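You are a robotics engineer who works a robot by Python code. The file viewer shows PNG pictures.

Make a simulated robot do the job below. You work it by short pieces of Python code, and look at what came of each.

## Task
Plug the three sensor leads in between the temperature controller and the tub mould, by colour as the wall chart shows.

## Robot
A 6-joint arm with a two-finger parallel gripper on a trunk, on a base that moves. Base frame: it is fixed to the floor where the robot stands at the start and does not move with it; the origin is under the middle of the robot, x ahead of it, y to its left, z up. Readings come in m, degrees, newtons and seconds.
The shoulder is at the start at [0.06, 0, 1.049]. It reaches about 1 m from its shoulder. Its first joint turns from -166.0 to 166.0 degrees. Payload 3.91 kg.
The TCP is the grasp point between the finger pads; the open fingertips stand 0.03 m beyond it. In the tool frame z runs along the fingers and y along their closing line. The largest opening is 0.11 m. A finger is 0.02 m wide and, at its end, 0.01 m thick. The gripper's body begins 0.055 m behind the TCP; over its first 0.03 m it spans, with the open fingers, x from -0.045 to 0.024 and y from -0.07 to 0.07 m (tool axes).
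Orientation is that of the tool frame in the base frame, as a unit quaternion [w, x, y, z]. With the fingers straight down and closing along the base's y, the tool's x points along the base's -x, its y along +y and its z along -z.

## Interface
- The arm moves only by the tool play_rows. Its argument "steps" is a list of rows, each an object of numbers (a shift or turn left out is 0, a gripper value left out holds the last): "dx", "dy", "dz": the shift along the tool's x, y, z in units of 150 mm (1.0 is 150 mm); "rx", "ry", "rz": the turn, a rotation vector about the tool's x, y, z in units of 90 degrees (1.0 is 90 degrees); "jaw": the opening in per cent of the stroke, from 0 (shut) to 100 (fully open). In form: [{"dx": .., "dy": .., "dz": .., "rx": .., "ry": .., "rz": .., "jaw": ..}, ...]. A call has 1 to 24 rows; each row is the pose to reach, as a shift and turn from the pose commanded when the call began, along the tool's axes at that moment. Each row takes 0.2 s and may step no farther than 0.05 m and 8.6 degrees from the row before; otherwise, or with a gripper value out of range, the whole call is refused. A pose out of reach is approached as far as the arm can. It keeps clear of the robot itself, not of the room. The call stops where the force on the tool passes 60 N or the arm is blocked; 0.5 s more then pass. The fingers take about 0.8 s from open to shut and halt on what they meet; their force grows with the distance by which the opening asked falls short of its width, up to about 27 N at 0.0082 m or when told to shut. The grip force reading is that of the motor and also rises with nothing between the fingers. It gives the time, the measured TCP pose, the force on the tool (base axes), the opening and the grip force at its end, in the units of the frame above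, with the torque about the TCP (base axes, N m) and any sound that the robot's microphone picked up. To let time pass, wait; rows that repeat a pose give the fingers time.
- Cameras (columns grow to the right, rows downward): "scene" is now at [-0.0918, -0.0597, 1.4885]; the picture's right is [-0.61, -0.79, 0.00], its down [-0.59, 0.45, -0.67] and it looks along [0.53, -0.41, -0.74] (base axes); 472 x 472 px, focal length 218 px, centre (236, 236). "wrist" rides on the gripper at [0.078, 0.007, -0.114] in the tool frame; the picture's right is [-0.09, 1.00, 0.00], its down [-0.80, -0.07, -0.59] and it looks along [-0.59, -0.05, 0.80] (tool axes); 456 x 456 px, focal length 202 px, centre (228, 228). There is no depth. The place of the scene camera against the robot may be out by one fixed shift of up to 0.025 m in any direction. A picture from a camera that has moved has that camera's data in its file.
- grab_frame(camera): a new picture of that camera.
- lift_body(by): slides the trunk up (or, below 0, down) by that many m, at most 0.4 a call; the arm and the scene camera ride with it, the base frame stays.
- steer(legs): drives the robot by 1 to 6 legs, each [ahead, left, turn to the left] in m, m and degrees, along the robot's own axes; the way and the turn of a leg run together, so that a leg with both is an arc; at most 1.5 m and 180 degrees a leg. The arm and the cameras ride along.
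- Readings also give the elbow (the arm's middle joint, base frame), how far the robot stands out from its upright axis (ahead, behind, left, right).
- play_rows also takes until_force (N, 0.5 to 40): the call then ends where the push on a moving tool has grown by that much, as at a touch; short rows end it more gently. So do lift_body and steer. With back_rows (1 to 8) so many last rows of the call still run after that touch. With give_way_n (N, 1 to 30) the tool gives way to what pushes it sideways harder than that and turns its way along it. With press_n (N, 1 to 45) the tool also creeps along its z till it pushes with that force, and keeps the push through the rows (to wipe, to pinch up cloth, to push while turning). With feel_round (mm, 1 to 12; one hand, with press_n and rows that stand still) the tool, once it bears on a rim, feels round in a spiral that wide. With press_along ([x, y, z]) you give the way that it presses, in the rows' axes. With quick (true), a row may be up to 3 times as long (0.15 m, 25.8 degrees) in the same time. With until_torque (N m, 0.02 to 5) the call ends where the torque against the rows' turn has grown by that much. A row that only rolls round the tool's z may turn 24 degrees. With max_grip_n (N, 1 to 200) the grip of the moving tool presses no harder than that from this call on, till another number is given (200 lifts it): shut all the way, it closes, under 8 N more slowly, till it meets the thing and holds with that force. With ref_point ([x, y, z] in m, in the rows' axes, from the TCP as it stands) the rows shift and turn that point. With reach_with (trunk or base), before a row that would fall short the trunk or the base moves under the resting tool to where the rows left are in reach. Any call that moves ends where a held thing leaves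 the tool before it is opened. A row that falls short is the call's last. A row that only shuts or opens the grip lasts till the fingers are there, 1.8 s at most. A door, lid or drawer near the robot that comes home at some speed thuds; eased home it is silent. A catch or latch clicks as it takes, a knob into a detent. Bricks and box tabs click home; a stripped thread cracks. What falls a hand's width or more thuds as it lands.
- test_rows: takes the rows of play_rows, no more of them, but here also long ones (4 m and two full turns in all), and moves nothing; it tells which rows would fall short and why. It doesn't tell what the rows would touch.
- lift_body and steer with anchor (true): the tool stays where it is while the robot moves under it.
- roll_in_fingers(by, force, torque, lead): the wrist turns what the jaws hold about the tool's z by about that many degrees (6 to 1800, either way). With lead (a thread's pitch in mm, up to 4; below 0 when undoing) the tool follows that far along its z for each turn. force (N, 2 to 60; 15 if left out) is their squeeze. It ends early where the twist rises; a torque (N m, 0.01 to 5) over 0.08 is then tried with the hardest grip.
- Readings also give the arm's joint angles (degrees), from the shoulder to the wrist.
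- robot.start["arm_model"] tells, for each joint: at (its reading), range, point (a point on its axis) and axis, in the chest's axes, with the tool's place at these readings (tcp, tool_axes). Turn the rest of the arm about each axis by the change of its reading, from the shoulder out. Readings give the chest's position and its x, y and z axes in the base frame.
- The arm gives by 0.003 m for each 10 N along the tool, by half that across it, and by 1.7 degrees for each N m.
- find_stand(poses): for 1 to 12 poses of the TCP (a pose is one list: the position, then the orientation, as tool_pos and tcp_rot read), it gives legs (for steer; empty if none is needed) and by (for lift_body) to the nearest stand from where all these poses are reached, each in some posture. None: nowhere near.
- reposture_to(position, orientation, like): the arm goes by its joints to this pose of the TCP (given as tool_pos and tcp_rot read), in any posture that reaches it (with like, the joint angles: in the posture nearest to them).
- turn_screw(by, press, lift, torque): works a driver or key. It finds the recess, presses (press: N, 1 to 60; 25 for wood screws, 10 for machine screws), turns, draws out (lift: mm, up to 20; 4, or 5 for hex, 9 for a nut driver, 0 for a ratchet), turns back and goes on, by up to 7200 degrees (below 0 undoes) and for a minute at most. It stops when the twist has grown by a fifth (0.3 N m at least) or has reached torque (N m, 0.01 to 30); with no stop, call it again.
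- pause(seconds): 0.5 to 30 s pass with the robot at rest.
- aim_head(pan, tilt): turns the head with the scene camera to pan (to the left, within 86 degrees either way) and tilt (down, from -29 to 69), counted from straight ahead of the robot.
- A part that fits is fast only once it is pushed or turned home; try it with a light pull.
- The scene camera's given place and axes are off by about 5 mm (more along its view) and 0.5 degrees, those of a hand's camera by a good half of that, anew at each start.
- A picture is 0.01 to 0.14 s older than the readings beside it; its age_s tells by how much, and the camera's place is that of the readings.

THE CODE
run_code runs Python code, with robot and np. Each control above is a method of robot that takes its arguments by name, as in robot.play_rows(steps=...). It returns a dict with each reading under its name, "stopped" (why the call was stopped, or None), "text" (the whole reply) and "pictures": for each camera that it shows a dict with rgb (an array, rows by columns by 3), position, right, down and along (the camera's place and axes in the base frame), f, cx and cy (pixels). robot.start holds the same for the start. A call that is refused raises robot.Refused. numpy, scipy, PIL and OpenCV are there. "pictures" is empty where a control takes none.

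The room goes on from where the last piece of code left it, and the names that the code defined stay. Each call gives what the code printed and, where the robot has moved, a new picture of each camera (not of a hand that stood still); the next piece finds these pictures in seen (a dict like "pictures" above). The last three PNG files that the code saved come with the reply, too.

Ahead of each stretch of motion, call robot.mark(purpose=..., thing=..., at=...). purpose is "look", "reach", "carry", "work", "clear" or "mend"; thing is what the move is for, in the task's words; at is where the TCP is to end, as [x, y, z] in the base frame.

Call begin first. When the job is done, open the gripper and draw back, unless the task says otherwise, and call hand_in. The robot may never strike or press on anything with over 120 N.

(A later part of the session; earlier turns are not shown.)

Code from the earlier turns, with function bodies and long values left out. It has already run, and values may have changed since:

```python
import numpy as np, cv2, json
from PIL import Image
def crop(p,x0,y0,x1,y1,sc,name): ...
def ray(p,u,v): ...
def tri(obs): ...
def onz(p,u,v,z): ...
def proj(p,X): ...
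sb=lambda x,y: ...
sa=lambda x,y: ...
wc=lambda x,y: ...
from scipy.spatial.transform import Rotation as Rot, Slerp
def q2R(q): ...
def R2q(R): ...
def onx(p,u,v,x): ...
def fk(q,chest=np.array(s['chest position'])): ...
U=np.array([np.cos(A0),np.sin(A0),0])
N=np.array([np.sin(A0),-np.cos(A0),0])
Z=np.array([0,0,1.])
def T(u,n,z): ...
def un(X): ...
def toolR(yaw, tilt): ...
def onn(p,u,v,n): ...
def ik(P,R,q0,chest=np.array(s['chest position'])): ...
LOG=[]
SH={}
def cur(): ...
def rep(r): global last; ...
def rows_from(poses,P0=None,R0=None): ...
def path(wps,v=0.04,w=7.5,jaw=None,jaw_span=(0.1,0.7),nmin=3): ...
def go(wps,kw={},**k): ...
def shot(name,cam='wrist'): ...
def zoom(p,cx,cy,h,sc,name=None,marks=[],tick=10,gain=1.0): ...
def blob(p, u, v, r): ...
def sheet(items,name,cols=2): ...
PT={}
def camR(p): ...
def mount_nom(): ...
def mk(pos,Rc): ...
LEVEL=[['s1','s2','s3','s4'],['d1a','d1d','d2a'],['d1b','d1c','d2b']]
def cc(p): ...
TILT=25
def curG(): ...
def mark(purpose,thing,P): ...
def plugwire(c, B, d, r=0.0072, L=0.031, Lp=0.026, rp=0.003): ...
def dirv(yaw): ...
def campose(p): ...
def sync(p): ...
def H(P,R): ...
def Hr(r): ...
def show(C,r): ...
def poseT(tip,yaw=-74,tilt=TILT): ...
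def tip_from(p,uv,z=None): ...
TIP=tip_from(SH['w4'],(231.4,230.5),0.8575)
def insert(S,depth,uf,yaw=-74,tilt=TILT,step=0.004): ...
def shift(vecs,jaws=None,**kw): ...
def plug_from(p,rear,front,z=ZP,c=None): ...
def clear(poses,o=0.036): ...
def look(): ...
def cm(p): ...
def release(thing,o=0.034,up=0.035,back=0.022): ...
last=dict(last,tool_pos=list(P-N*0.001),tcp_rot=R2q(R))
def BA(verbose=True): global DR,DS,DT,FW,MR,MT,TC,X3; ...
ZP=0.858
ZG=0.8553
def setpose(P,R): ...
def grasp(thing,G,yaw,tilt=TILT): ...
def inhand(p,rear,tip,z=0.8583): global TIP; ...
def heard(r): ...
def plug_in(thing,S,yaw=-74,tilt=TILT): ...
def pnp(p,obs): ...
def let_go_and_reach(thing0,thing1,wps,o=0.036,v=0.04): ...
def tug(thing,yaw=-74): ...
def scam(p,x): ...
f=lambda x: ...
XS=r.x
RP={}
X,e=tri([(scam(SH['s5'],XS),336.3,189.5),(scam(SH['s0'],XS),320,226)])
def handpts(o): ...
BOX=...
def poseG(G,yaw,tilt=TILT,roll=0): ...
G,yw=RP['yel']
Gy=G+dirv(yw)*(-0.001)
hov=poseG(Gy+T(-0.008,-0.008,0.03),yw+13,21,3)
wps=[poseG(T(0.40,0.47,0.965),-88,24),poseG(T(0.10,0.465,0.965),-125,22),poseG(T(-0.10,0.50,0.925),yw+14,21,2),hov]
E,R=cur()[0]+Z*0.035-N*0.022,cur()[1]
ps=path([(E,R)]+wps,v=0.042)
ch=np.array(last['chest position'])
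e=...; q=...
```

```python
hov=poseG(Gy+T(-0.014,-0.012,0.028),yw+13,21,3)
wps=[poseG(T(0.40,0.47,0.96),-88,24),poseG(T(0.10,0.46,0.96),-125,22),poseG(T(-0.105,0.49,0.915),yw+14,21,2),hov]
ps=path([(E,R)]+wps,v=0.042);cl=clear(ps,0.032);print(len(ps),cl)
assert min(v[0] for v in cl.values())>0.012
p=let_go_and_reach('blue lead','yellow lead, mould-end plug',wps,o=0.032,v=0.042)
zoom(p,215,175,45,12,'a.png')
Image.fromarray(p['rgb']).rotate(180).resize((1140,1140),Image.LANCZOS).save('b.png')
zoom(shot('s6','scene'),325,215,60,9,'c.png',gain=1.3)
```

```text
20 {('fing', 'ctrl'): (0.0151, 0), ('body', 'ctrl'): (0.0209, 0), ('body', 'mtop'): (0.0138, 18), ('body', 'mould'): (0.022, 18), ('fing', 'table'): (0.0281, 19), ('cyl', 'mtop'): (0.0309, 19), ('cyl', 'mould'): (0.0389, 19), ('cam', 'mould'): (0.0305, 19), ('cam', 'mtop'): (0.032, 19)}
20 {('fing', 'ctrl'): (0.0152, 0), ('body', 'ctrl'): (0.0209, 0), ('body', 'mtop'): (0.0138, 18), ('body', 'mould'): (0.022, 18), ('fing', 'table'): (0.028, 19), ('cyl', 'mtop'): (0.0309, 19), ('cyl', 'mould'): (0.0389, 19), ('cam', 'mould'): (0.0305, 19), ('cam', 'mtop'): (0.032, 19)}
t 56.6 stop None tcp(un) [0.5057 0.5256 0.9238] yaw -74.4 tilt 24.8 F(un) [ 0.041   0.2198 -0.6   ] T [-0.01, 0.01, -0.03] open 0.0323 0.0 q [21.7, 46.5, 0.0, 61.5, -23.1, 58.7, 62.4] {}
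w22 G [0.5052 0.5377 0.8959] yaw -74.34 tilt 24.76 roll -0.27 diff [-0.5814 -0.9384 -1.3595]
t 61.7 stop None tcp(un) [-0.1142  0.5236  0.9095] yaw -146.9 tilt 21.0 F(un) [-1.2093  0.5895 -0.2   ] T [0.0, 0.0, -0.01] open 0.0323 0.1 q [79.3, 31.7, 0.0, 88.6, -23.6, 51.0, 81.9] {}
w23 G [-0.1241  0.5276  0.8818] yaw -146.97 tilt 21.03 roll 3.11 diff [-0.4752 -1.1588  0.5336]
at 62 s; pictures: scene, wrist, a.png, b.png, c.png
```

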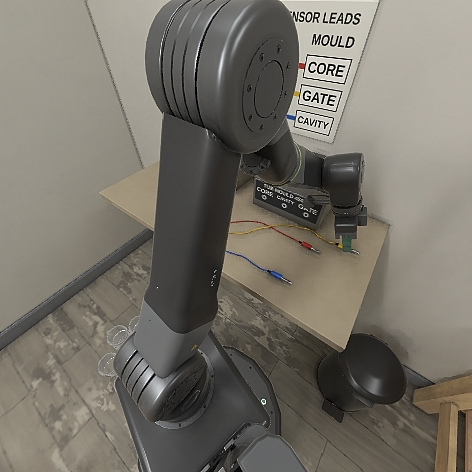

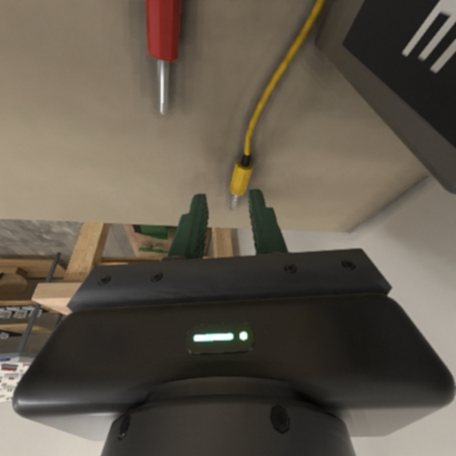

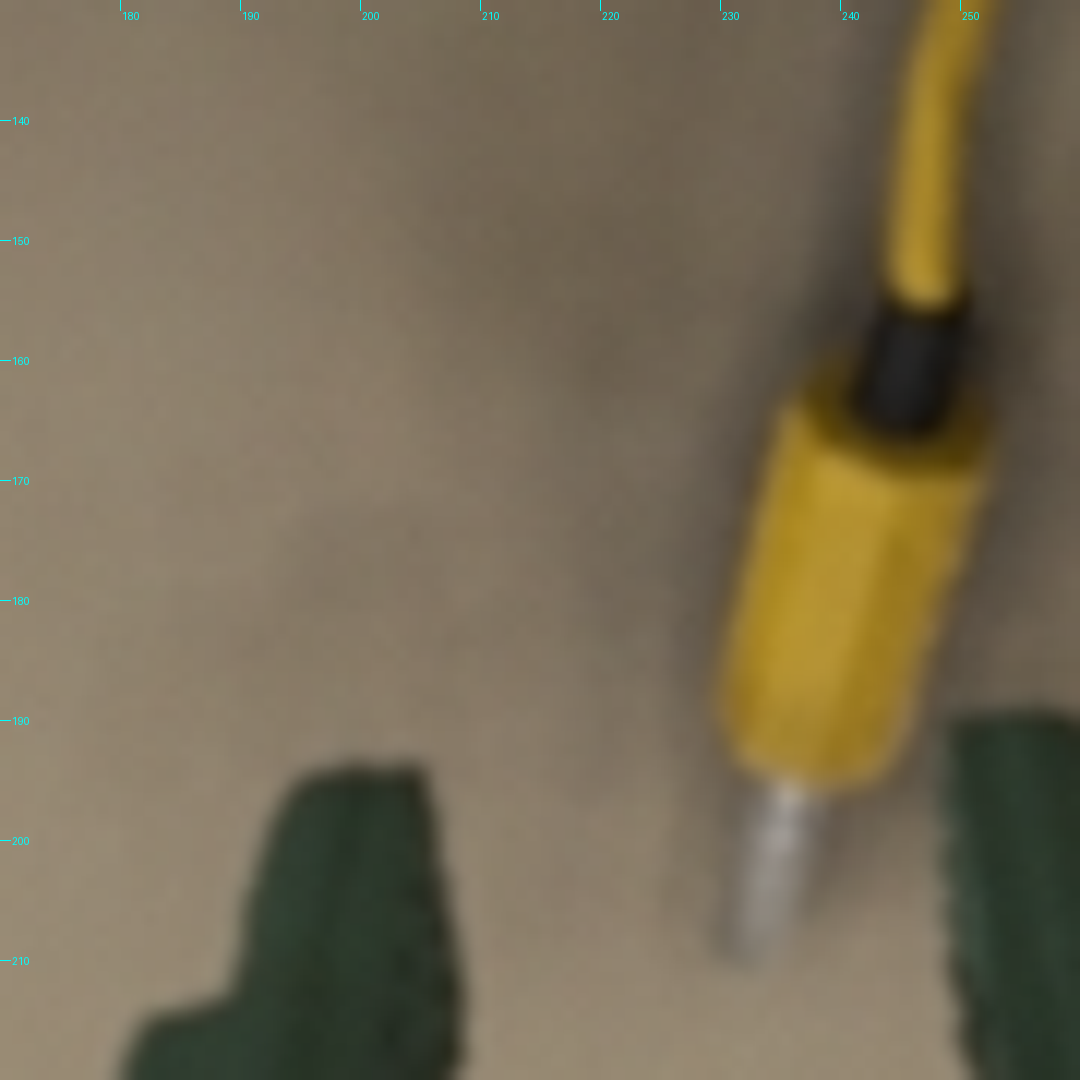

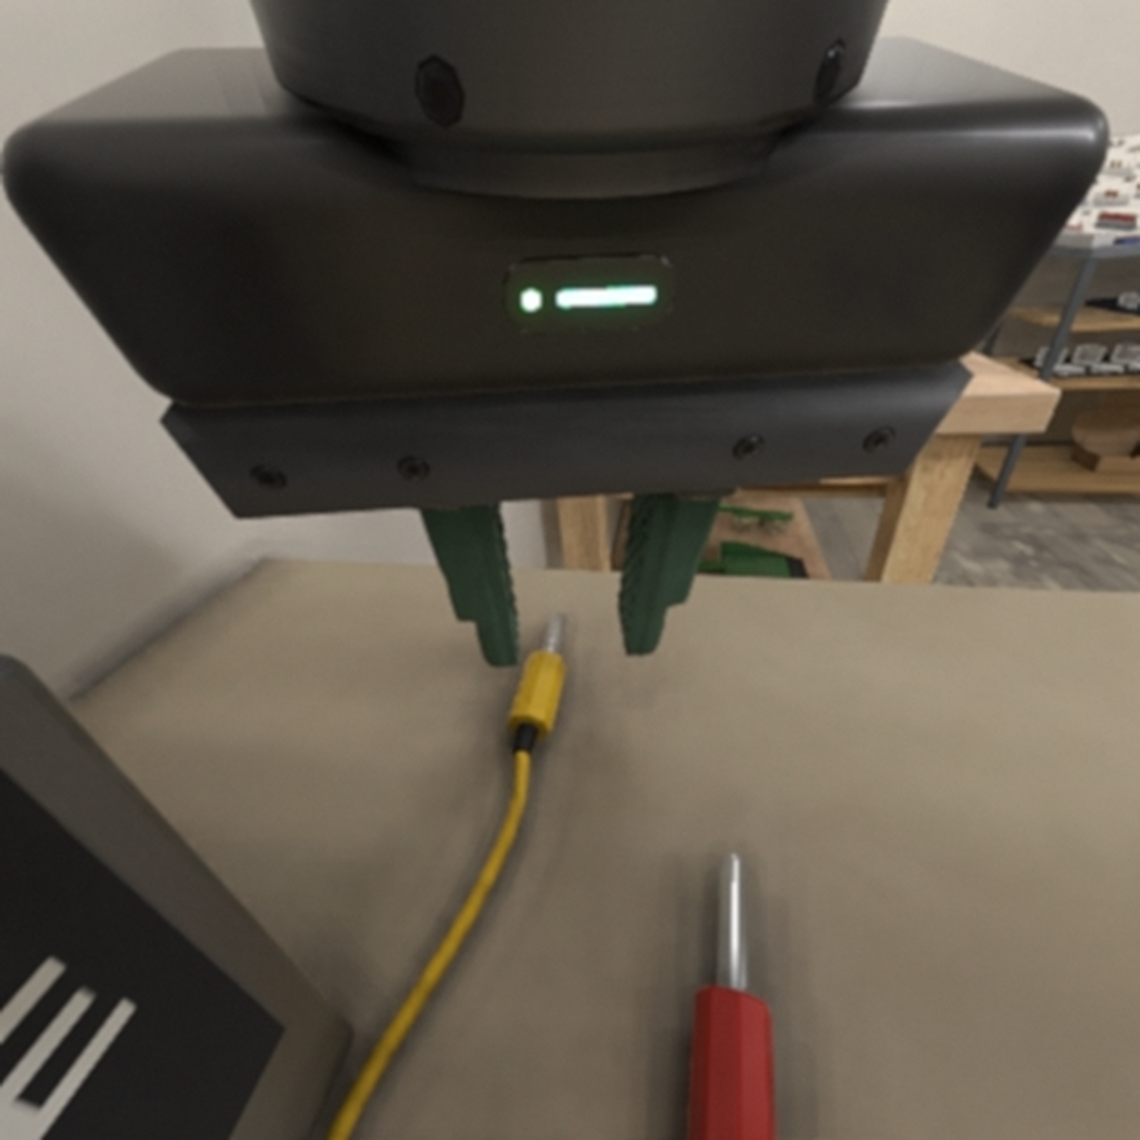

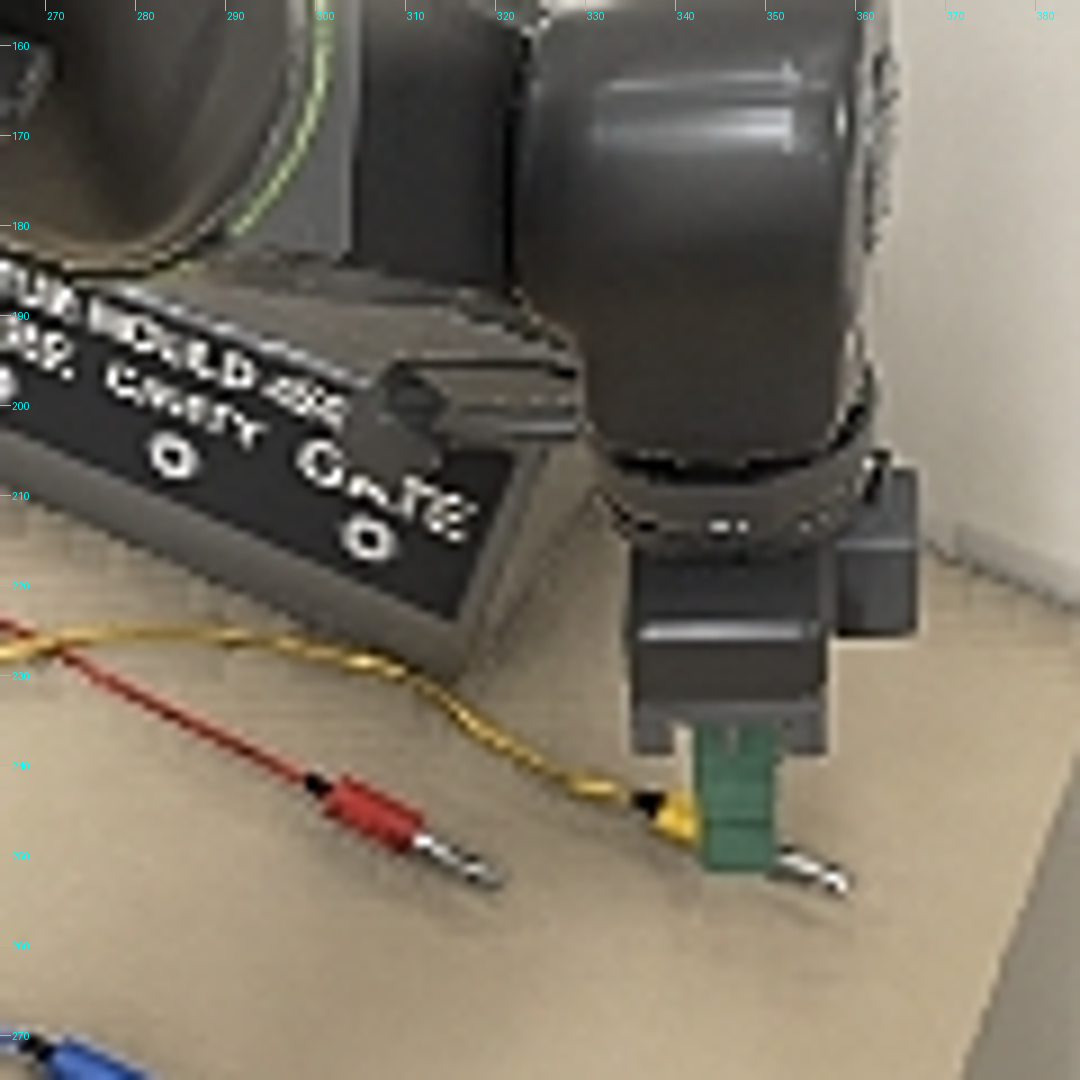

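```python
c=cm(p)
a,d=plug_from(None,(244.6,164.4),(233.2,209.3),ZP,c)
print('corner',un(onz(c,456-352/2.5,456-1030/2.5,0.852)),un(onn(c,456-352/2.5,456-1030/2.5,0.555)),un(onn(c,456-25/2.5,456-665/2.5,0.555)),un(onn(c,456-283/2.5,456-1028/2.5,0.553)))
plug_from(None,(456-731/2.5,456-1005/2.5),(456-733/2.5,456-855/2.5),ZP,c)
yw=np.degrees(np.arctan2(d[1],d[0]));Gy=a+d*0.0145;Gy[2]=0.8563;print(un(Gy),yw)
YY=yw+12.5
wps=[poseG(Gy+T(-0.005,0.0,0.0145),YY,21,3),poseG(Gy,YY,21,3)]
ps=path(wps,v=0.006);print(len(ps),clear(ps,0.032))
```

```text
rear [-0.1039  0.5392  0.858 ] front [-0.1623  0.5434  0.858 ] len 0.0585 yaw -159.9
corner [-0.026   0.5573  0.852 ] [-0.0251  0.555   0.8568] [-0.0257  0.555   0.9587] [-0.0181  0.553   0.8854]
rear [-0.0429  0.4793  0.858 ] front [-0.0733  0.4773  0.858 ] len 0.0304 yaw -167.8
[-0.1184  0.5403  0.8563] -159.93068162424902
8 {('fing', 'table'): (0.0011, 7), ('body', 'mould'): (0.0149, 7), ('body', 'mtop'): (0.0129, 4), ('cyl', 'mould'): (0.0223, 7), ('cyl', 'mtop'): (0.0153, 7), ('cam', 'mould'): (0.0193, 5), ('cam', 'mtop'): (0.0231, 3)}
at 62 s; pictures: none, as the robot has not moved
```

```python
mark('reach','yellow lead, mould-end plug',ps[-1][0])
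r=rep(robot.play_rows(steps=rows_from(ps),until_force=6))
if not r['stopped']:
    rep(robot.play_rows(steps=[dict(jaw=0)]))
p=look()
zoom(p,228,208,40,14,'a.png',gain=1.5)
```

```text
t 63.8 stop None tcp(un) [-0.1093  0.5356  0.885 ] yaw -147.5 tilt 21.0 F(un) [ 0.1103 -0.3845 -0.1   ] T [0.01, 0.01, 0.03] open 0.0323 0.1 q [78.6, 34.9, 0.0, 88.2, -24.7, 49.0, 84.6] {}
t 64.5 stop None tcp(un) [-0.1087  0.5359  0.8847] yaw -147.5 tilt 21.0 F(un) [ 0.2481 -0.8651 -1.    ] T [-0.01, 0.02, -0.01] open 0.0134 26.8 q [78.7, 35.0, 0.0, 88.1, -24.6, 49.0, 84.4] {}
w24 G [-0.1191  0.5411  0.8566] yaw -147.55 tilt 21.00 roll 3.03 diff [-1.1663  1.4762 -0.1814]
at 65 s; pictures: scene, wrist, a.png
```

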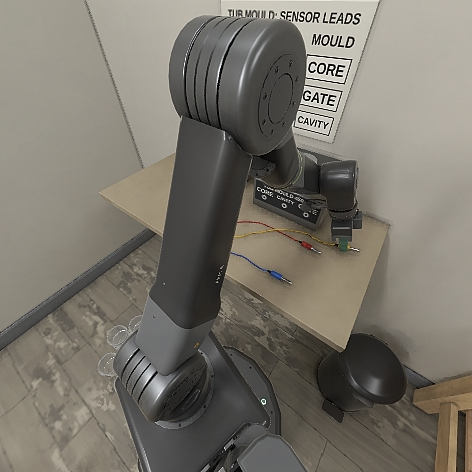

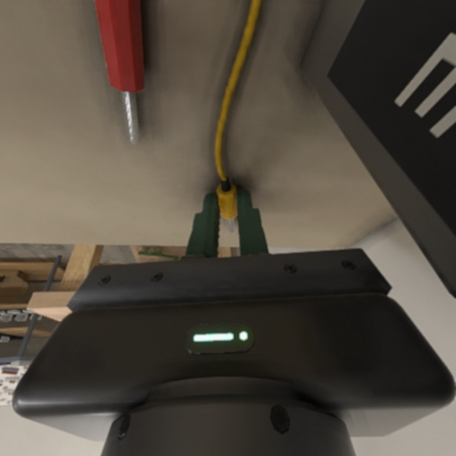

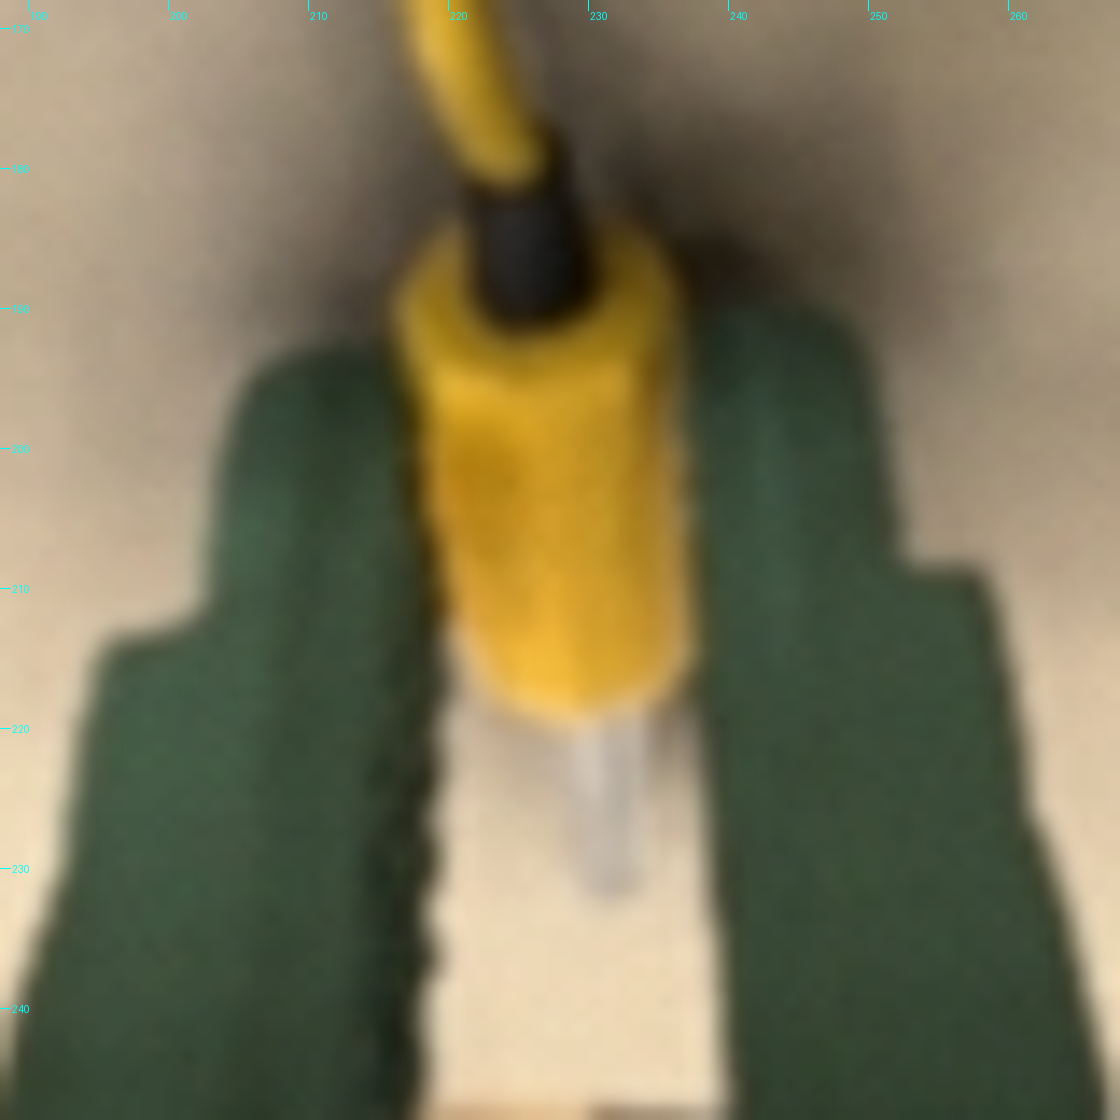

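```python
inhand(p,(226,189.5),(231.4,231.2),0.858)
SG=T(0.022,0.553,0.9012);TL=21
BOX['mould'][0][0]=-0.027;BOX['mtop'][0][0]=-0.034
end=poseT(SG-N*0.016,-74,TL)
ps=path([poseG(T(-0.119,0.522,0.876),-140,TL,2),poseG(T(-0.075,0.475,0.903),-108,TL),poseT(SG-N*0.04-U*0.004,-77,TL),end],v=0.03)
cl=clear(ps,0.014);print(len(ps),cl);assert min(v[0] for k,v in cl.items() if k[1]!='table')>0.006
mark('carry','yellow lead, plug to mould socket GATE',end[0])
rep(robot.play_rows(steps=rows_from(ps)))
p=look();c=cm(p);P,R=cur()
zoom(p,228,215,40,14,'a.png',marks=[proj(c,SG),proj(c,P+R@TIP)],gain=1.5)
print(proj(c,SG),proj(c,P+R@TIP),un(P+R@TIP))
Image.fromarray(p['rgb']).rotate(180).resize((1140,1140),Image.LANCZOS).save('b.png')
```

```text
in hand rear [ 0.0147 -0.0002  0.0229] tip [-0.0411 -0.0005  0.0441] len 0.05971238448343544
13 {('fing', 'table'): (0.0099, 0), ('body', 'mould'): (0.0102, 0), ('body', 'mtop'): (0.009, 0), ('cyl', 'mould'): (0.0268, 0), ('cyl', 'mtop'): (0.0207, 0), ('cam', 'mould'): (0.0306, 0), ('cam', 'mtop'): (0.0351, 0)}
t 68.2 stop None tcp(un) [0.023  0.4844 0.9264] yaw -74.1 tilt 20.9 F(un) [ 0.0141 -0.4121 -0.1   ] T [0.04, 0.02, 0.0] open 0.0134 27.4 q [69.4, 19.5, 0.0, 99.6, -3.0, 40.0, 6.7] {}
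w25 G [0.0233 0.495  0.8986] yaw -74.14 tilt 20.88 roll -0.18 diff [ 0.9738 -0.2782  0.4677]
[231.8191 239.353 ] [231.4 231.2] [0.0227 0.5384 0.9001]
at 68 s; pictures: scene, wrist, a.png, b.png
```

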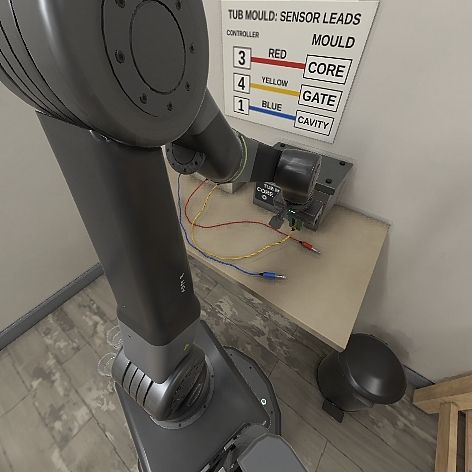

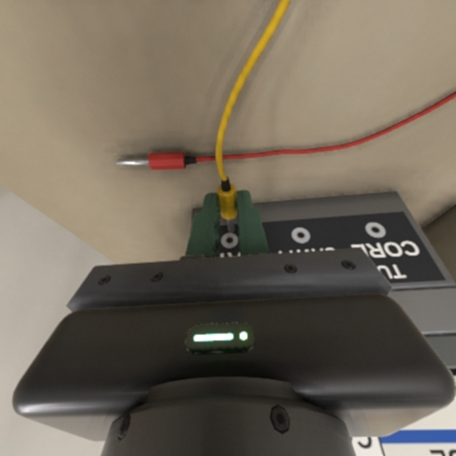

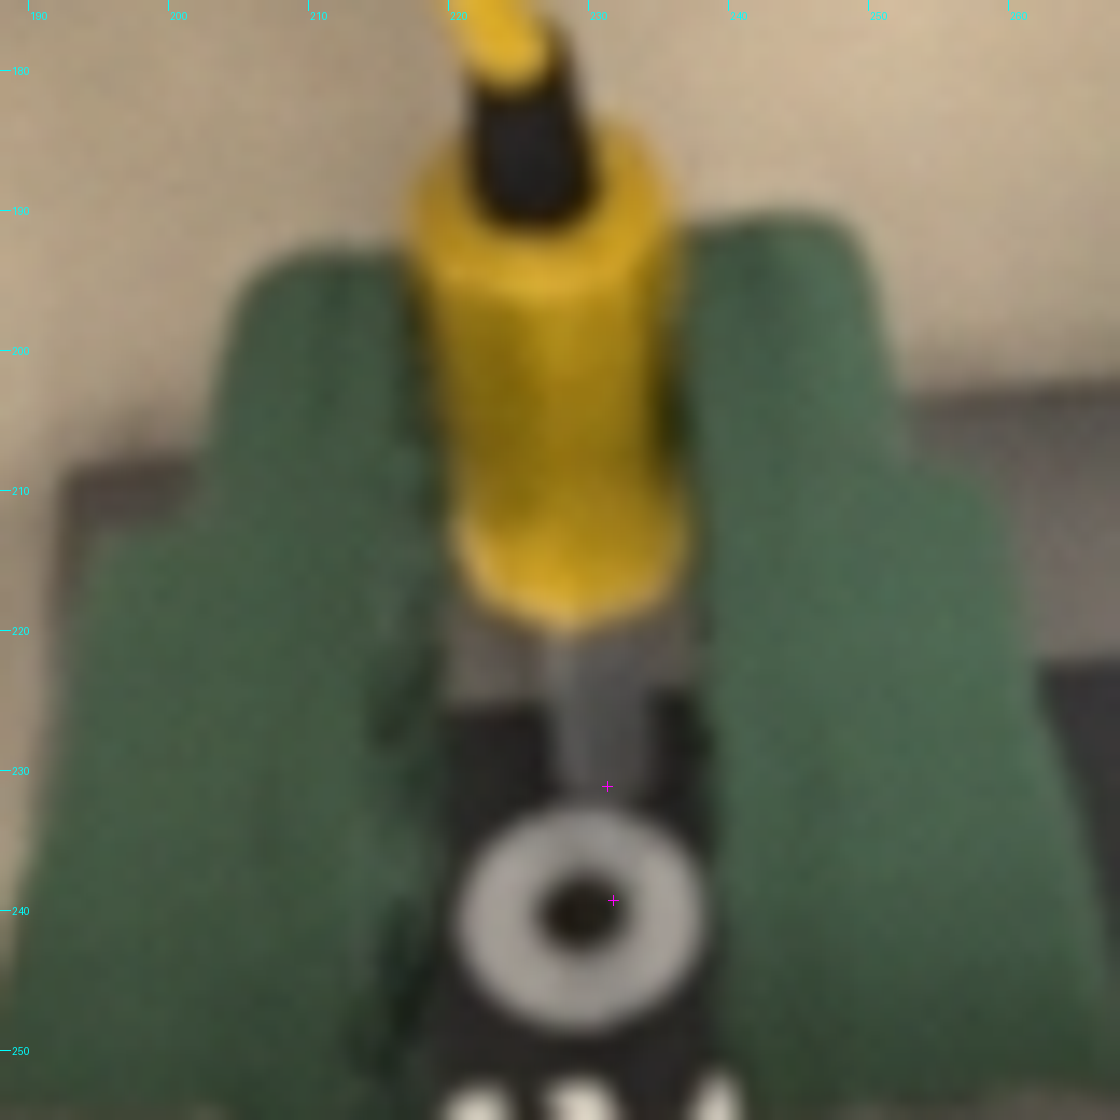

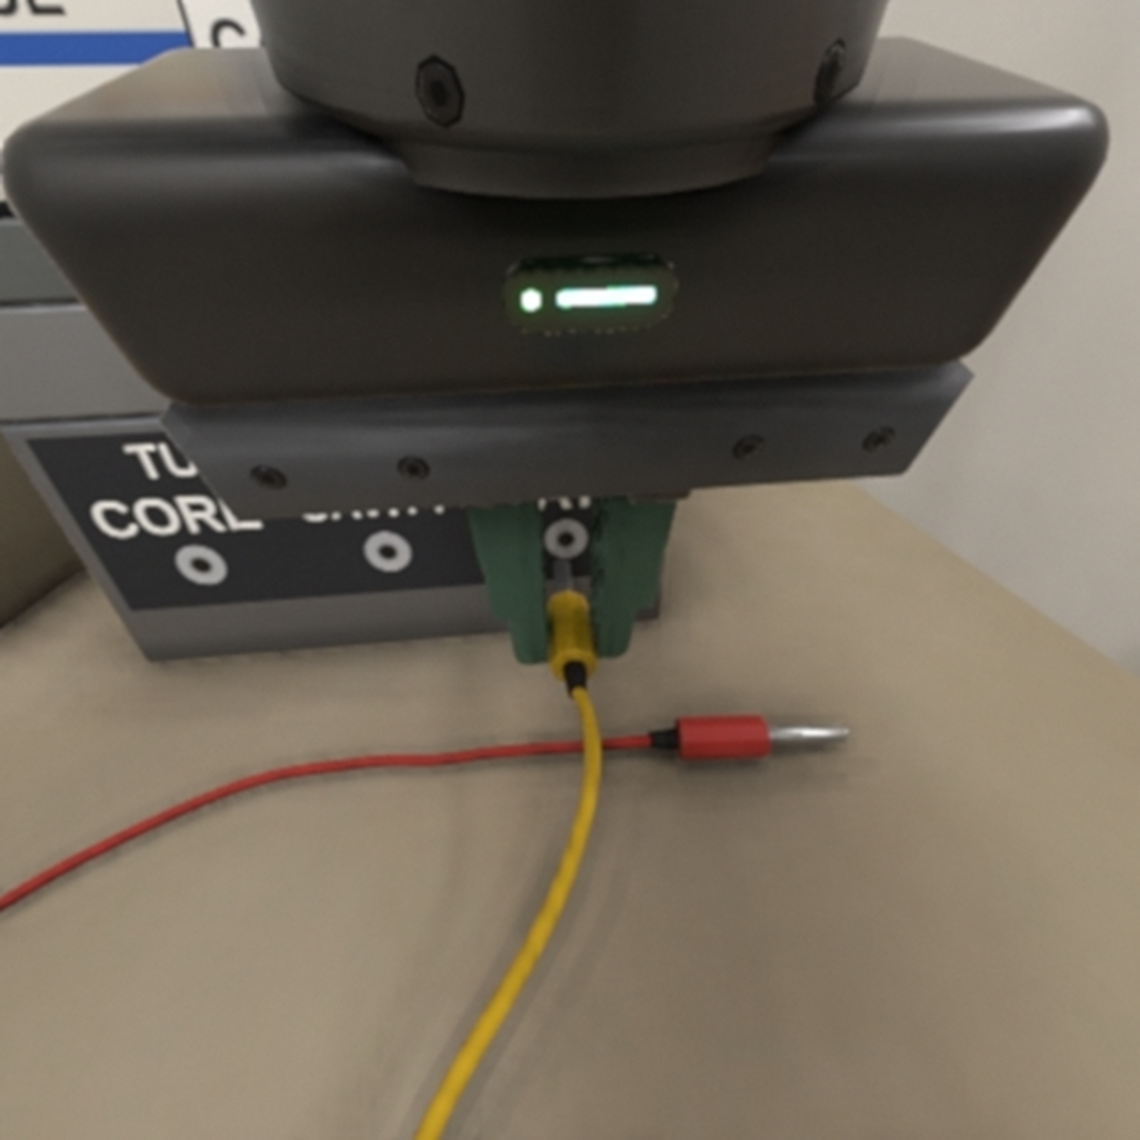

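```python
p=SH['w25']
PT['core'].append(('w25',*blob(p,375.5,229.5,4.8)));PT['cav'].append(('w25',*blob(p,300.7,235.3,4.8)));g_=blob(p,229.6,240.3,4.8)
print(PT['core'][-1],PT['cav'][-1],g_)
LEVEL.append(['core','cav'])
BA(False)
for k in['s1','s4','core','cav']:print(k,un(X3[k]))
c=DS['w25'];zc=X3['core'][2];SG=onz(c,*g_,zc);print('gate',un(SG))
inhand(SH['w24'],(226,189.5),(231.2,231.2),0.858)
setpose(c['P'],c['R']);print('tip',un(c['P']+c['R']@TIP))
```

```text
('w25', np.float64(375.4944394656218), np.float64(229.86338967507973)) ('w25', np.float64(300.8692435089219), np.float64(235.18953235744561)) (np.float64(229.6354515050167), np.float64(240.2757777497318))
cost 19.7 mount nom [ 0.0782  0.0073 -0.1138] shift(tool) [ 0.0033  0.0004 -0.0015] rot [-0.267  -0.1892  0.251 ] finger [0.0094 0.0298 0.001 ]
s1 [0.5049 0.5536 0.9008]
s4 [0.3407 0.554  0.9008]
core [0.1687 0.5547 0.9007]
cav [0.094  0.5549 0.9007]
gate [0.0195 0.5552 0.9007]
in hand rear [ 0.0148 -0.0001  0.0229] tip [-0.0411 -0.0007  0.0441] len 0.0597170758149647
tip [0.0225 0.5383 0.8999]
at 68 s; pictures: none, as the robot has not moved
```

```python
def plug_in(thing,S,yaw=-74,tilt=TILT):
    d=dirv(yaw);mark('work',thing,poseT(S+d*0.03,yaw,tilt)[0])
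    ps=path([poseT(S-d*0.004,yaw,tilt)],v=0.005,nmin=2)[-4:]
    for t in np.linspace(-0.004,0.018,6)[1:]: ps.append((*poseT(S+d*t,yaw,tilt),None))
    r=rep(robot.play_rows(steps=rows_from(ps),until_force=9));print(heard(r))
    if r['stopped']: return look(),False
    setpose(*ps[-1][:2])
    r=shift([d*t for t in (0.004,0.008,0.011,0.013,0.015,0.017,0.0185)],until_force=24)
    p=look();P,R=cur();print('tip-socket',un(P+R@TIP-S)*1000)
    return p,any('snap' in h or 'click' in h for h in heard(r))
def tug(thing,yaw=-74):
    d=dirv(yaw);F=max(-np.array(LOG[-1]['force'])@d,0);L=F*0.00033
    mark('work',thing,cur()[0]-d*0.001)
    shift([-d*x for x in [L*0.6,L]+[L+0.0007*i for i in range(1,5)]],until_force=float(min(F+5,40)))
    return look()
p,ok=plug_in('yellow lead, plug into mould socket GATE',SG,tilt=TL)
ims=[zoom(p,228,215,35,10,gain=2)]
if ok:
    p=tug('yellow lead, light pull at GATE');ims.append(zoom(p,228,215,35,10,gain=2))
sheet(ims,'a.png')
shot('s7','scene');zoom(SH['s7'],260,235,90,6,'c.png')
```

```text
t 70.4 stop None tcp(un) [0.0193 0.5177 0.9261] yaw -73.9 tilt 20.8 F(un) [-2.0024 -3.1749 -1.6   ] T [0.08, 0.12, -0.12] open 0.0134 27.0 q [70.3, 23.5, 0.0, 93.8, -2.2, 42.0, 5.1] {}
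[]
t 72.1 stop None tcp(un) [0.0188 0.5328 0.9282] yaw -73.8 tilt 20.2 F(un) [ -2.2684 -12.4058   0.5   ] T [0.23, 0.13, -0.04] open 0.0134 27.5 q [70.5, 25.4, 0.0, 90.9, -1.9, 43.5, 4.5] {}
['heard: snap']
w26 G [0.0187 0.5427 0.8994] yaw -73.89 tilt 20.29 roll -0.07 diff [-0.1189 -1.0146 -1.2528]
tip-socket [-1.4477 30.8841 -0.1916]
t 73.5 stop None tcp(un) [0.0186 0.5309 0.9252] yaw -73.9 tilt 21.2 F(un) [-1.7096  6.6878 -1.9   ] T [-0.08, 0.04, -0.02] open 0.0134 26.9 q [70.5, 24.8, 0.0, 91.9, -2.0, 42.0, 4.6] {}
[]
w27 G [0.0186 0.5425 0.8979] yaw -73.89 tilt 21.22 roll -0.12 diff [0.1268 1.5992 1.2394]
at 74 s; pictures: scene, wrist, a.png, c.png
```

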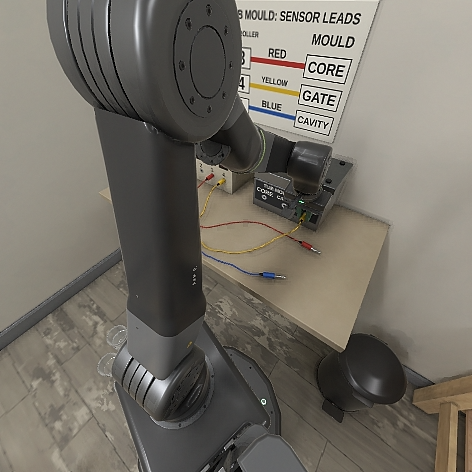

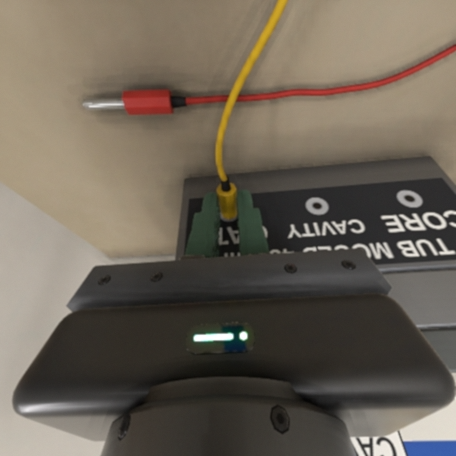

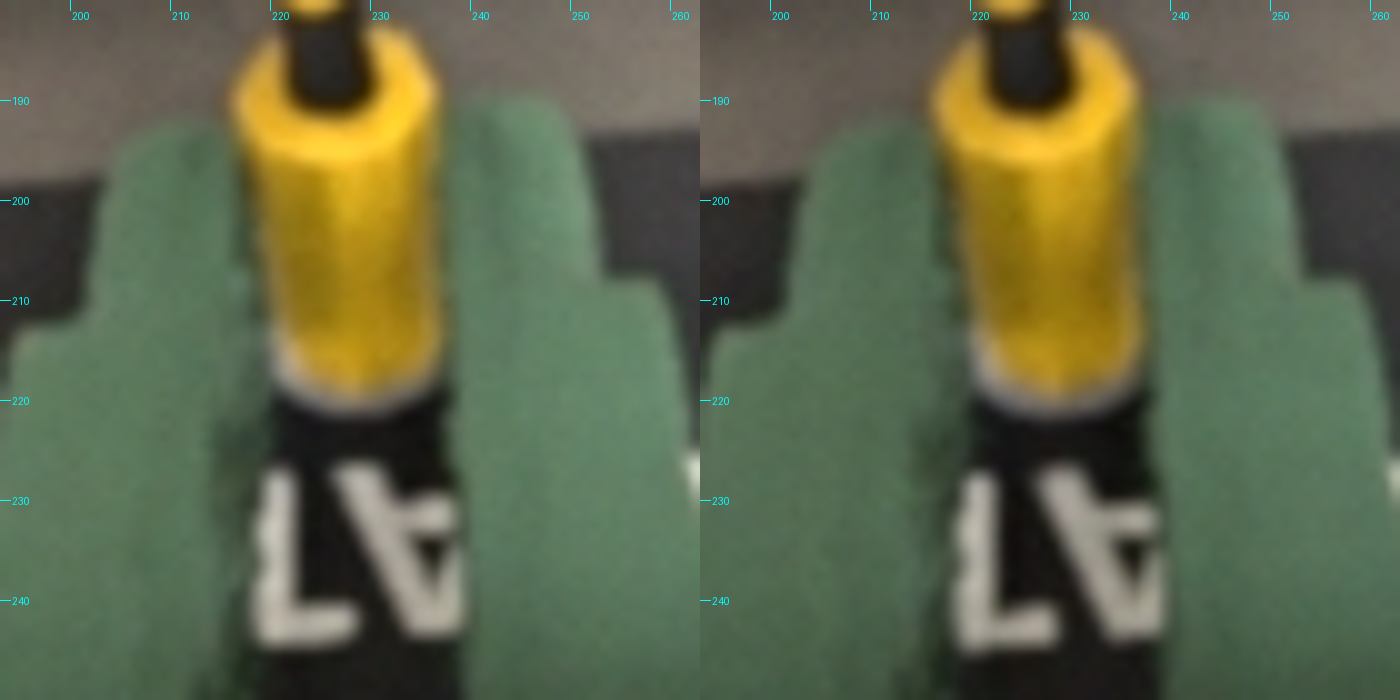

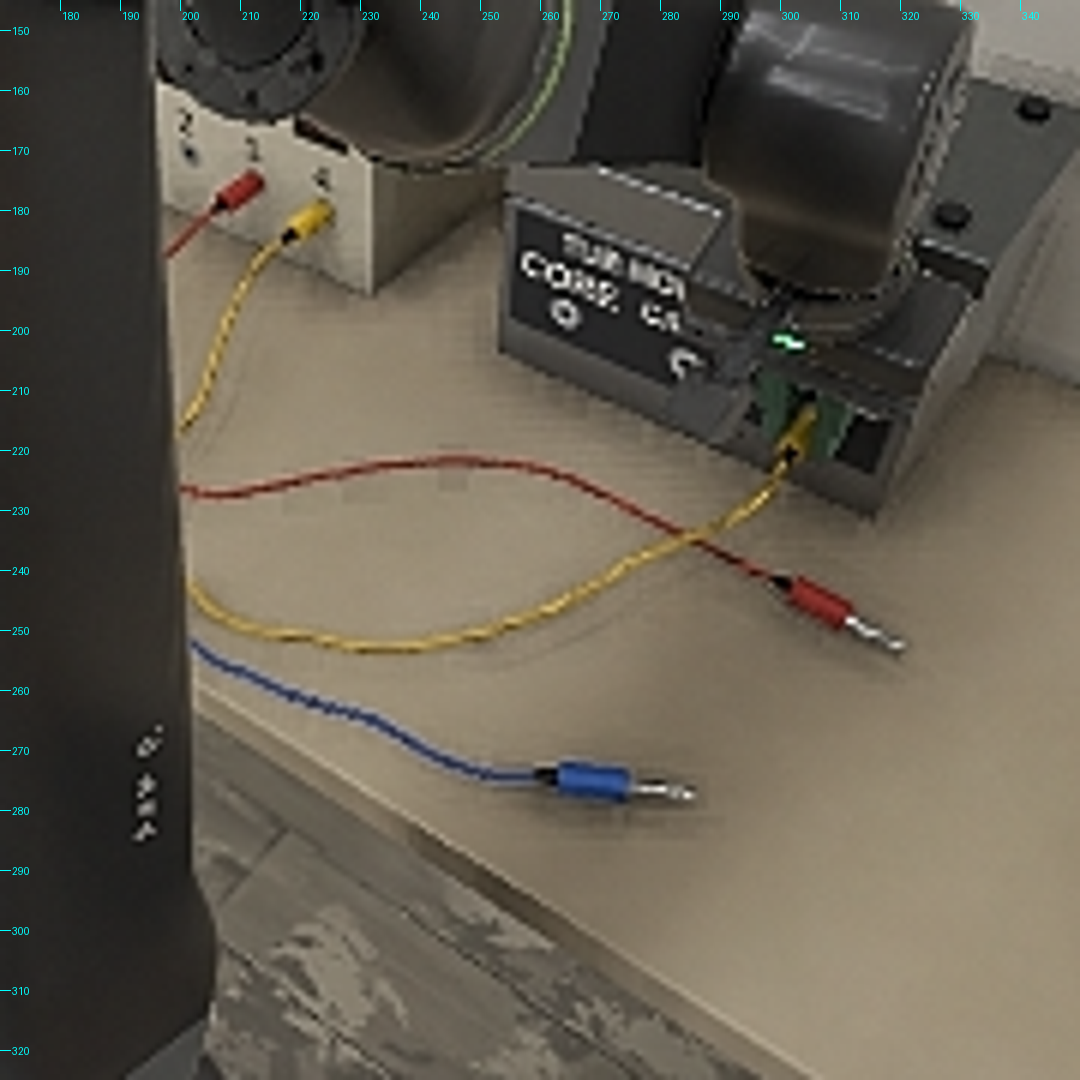

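```python
p=SH['w27'];zoom(p,140,102,64,9,'a.png')
c=cm(p)
a,d=plug_from(None,(171.5,102),(83,104.5),ZP,c)
a2,d2=plug_from(None,(184.5,160.5),(116.5,162.5),ZP,DS['w25'])
yw=np.degrees(np.arctan2(d[1],d[0]));Gr=(a+a2)/2+d*0.015;Gr[2]=ZG;print(un(Gr),yw)
# yellow cable, from the two wrist views and its plane
cs=scam(SH['s7'],XS)
for uv in[(219,160),(222,130),(235,95),(255,55),(283,0)]:
    o,dd=ray(c,*uv);print(uv,[ (round(z,3),np.round(un(o+dd*(z-o[2])/dd[2])[:2],3),np.round(proj(cs,o+dd*(z-o[2])/dd[2]))) for z in(0.9,0.89,0.88,0.87)])
BOX['yplug']=([0.011,0.46,0.85],[0.035,0.555,0.909])
for tl in(25,22): print(tl,clear([poseG(Gr,yw,tl),poseG(Gr+Z*0.028,yw,tl)],0.032))
```

```text
rear [-0.0132  0.4811  0.858 ] front [-0.0725  0.4767  0.858 ] len 0.0595 yaw -168.3
rear [-0.0129  0.4819  0.858 ] front [-0.0726  0.4773  0.858 ] len 0.0599 yaw -168.5
[-0.028   0.4804  0.8553] -168.26487532939908
(219, 160) [(0.9, array([0.017, 0.498]), array([300., 227.])), (0.89, array([0.016, 0.506]), array([300., 228.])), (0.88, array([0.015, 0.514]), array([301., 229.])), (0.87, array([0.014, 0.523]), array([302., 229.]))]
(222, 130) [(0.9, array([0.021, 0.479]), array([295., 230.])), (0.89, array([0.02 , 0.485]), array([296., 231.])), (0.88, array([0.02 , 0.491]), array([296., 232.])), (0.87, array([0.019, 0.497]), array([296., 234.]))]
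(235, 95) [(0.9, array([0.029, 0.462]), array([290., 232.])), (0.89, array([0.029, 0.466]), array([290., 234.])), (0.88, array([0.029, 0.471]), array([290., 235.])), (0.87, array([0.029, 0.476]), array([290., 236.]))]
(255, 55) [(0.9, array([0.038, 0.447]), array([285., 234.])), (0.89, array([0.039, 0.451]), array([284., 235.])), (0.88, array([0.04 , 0.454]), array([284., 237.])), (0.87, array([0.041, 0.457]), array([284., 238.]))]
(283, 0) [(0.9, array([0.047, 0.433]), array([279., 235.])), (0.89, array([0.049, 0.435]), array([278., 237.])), (0.88, array([0.051, 0.437]), array([278., 239.])), (0.87, array([0.053, 0.439]), array([277., 240.]))]
25 {('fing', 'mould'): (0.0333, 1), ('fing', 'table'): (0.0008, 0), ('fing', 'yplug'): (0.006, 0), ('body', 'mould'): (0.0119, 0), ('body', 'mtop'): (0.0119, 1), ('body', 'yplug'): (0.0132, 0), ('cyl', 'mould'): (0.0316, 0), ('cyl', 'mtop'): (0.0212, 0), ('cam', 'mould'): (0.0296, 1), ('cam', 'mtop'): (0.0296, 1)}
22 {('fing', 'mould'): (0.0336, 1), ('fing', 'table'): (0.0012, 0), ('fing', 'yplug'): (0.0087, 0), ('body', 'mould'): (0.0123, 0), ('body', 'mtop'): (0.0123, 1), ('body', 'yplug'): (0.0161, 0), ('cyl', 'mould'): (0.0333, 0), ('cyl', 'mtop'): (0.0239, 0), ('cam', 'mould'): (0.0301, 0), ('cam', 'mtop'): (0.0301, 1)}
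at 74 s; pictures: a.png
```

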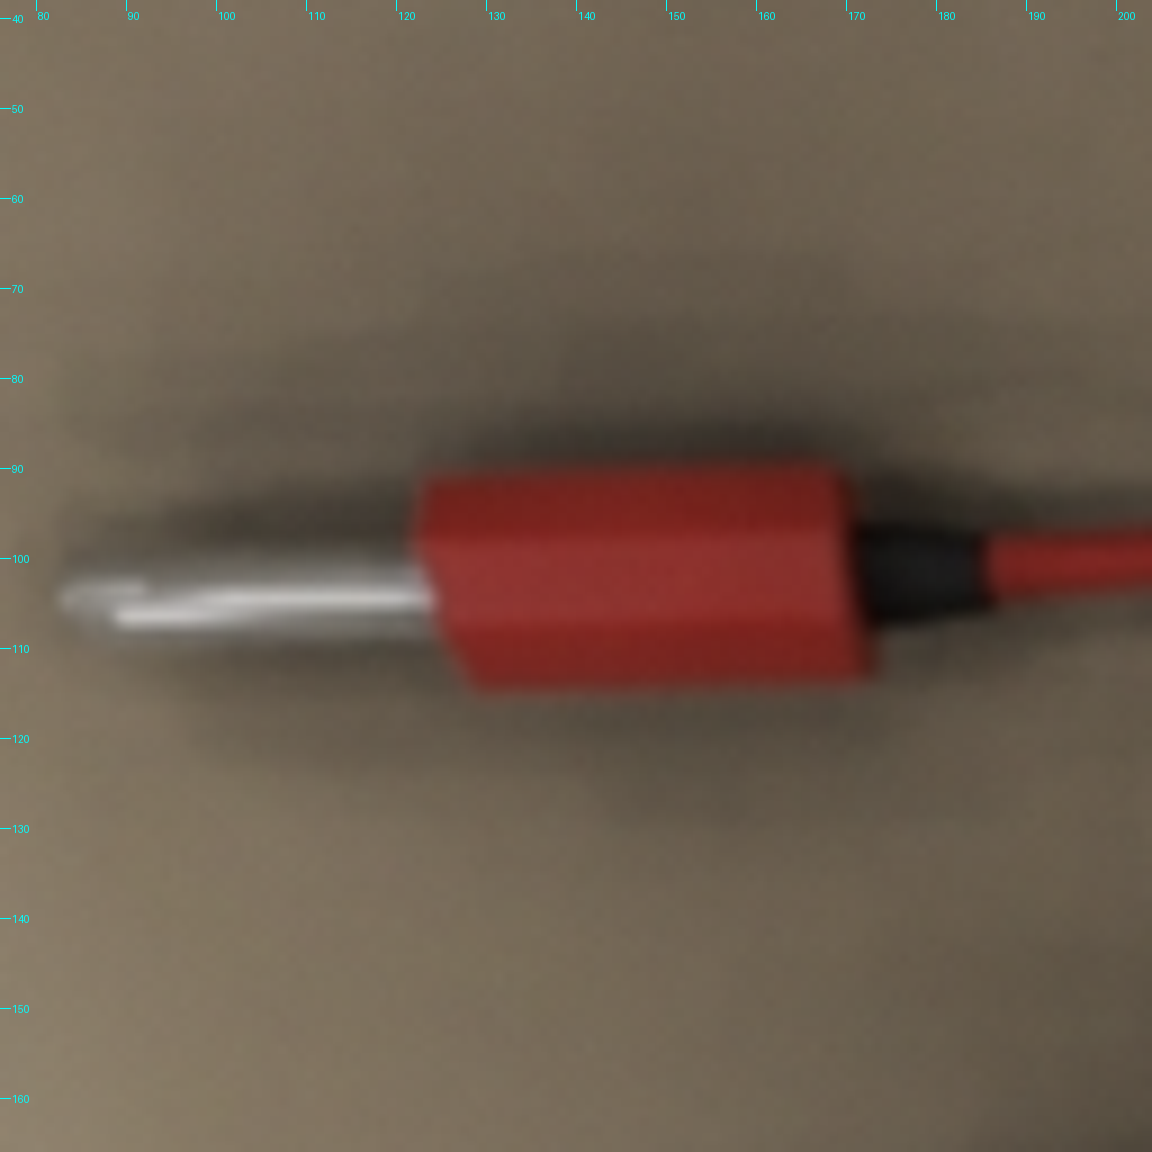

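```python
TL=22;YR=-166.5
wps=[poseG(T(-0.012,0.492,0.935),-115,TL),poseG(Gr+T(-0.004,0,0.052),-158,TL),poseG(Gr+Z*0.028,YR,TL)]
E,R=cur()[0]+Z*0.035-N*0.022,cur()[1]
ps=path([(E,R)]+wps);cl=clear(ps[3:],0.032);print(len(ps),cl)
assert min(v[0] for v in cl.values())>0.006
p=let_go_and_reach('yellow lead','red lead, mould-end plug',wps,o=0.032)
zoom(p,225,185,40,14,'a.png')
```

```text
16 {('fing', 'mould'): (0.0316, 0), ('fing', 'yplug'): (0.0171, 12), ('body', 'mould'): (0.0145, 12), ('body', 'mtop'): (0.0143, 8), ('fing', 'mtop'): (0.0391, 10), ('fing', 'table'): (0.0292, 12), ('cyl', 'mtop'): (0.0354, 12), ('cyl', 'mould'): (0.036, 12), ('cam', 'mould'): (0.0354, 12), ('cam', 'mtop'): (0.0352, 12)}
16 {('fing', 'mould'): (0.011, 0), ('fing', 'mtop'): (0.0359, 0), ('fing', 'yplug'): (0.0025, 0), ('body', 'mould'): (0.0129, 0), ('body', 'mtop'): (0.0086, 0), ('fing', 'table'): (0.0292, 15), ('cyl', 'mtop'): (0.0354, 15), ('cyl', 'mould'): (0.036, 15), ('cam', 'mould'): (0.0354, 15), ('cam', 'mtop'): (0.0352, 15)}
t 75.3 stop None tcp(un) [0.018  0.5312 0.9272] yaw -73.9 tilt 21.1 F(un) [-0.0283  0.8241  0.5   ] T [0.01, -0.01, 0.04] open 0.0315 0.1 q [70.6, 25.0, 0.0, 91.7, -1.9, 42.1, 4.5] {}
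w28 G [0.018  0.5427 0.8987] yaw -73.89 tilt 21.15 roll -0.08 diff [ 0.1565  1.2946 -1.0231]
t 79.0 stop None tcp(un) [-0.0155  0.4779  0.9115] yaw -166.7 tilt 21.9 F(un) [ 0.6594 -0.123  -0.2   ] T [0.01, 0.0, 0.01] open 0.0315 0.0 q [66.2, 29.2, 0.0, 92.6, -24.1, 64.4, 112.2] {}
w29 G [-0.0267  0.4781  0.8833] yaw -166.65 tilt 21.94 roll -0.00 diff [ 0.1599  1.4046 -0.6753]
at 79 s; pictures: scene, wrist, a.png
```

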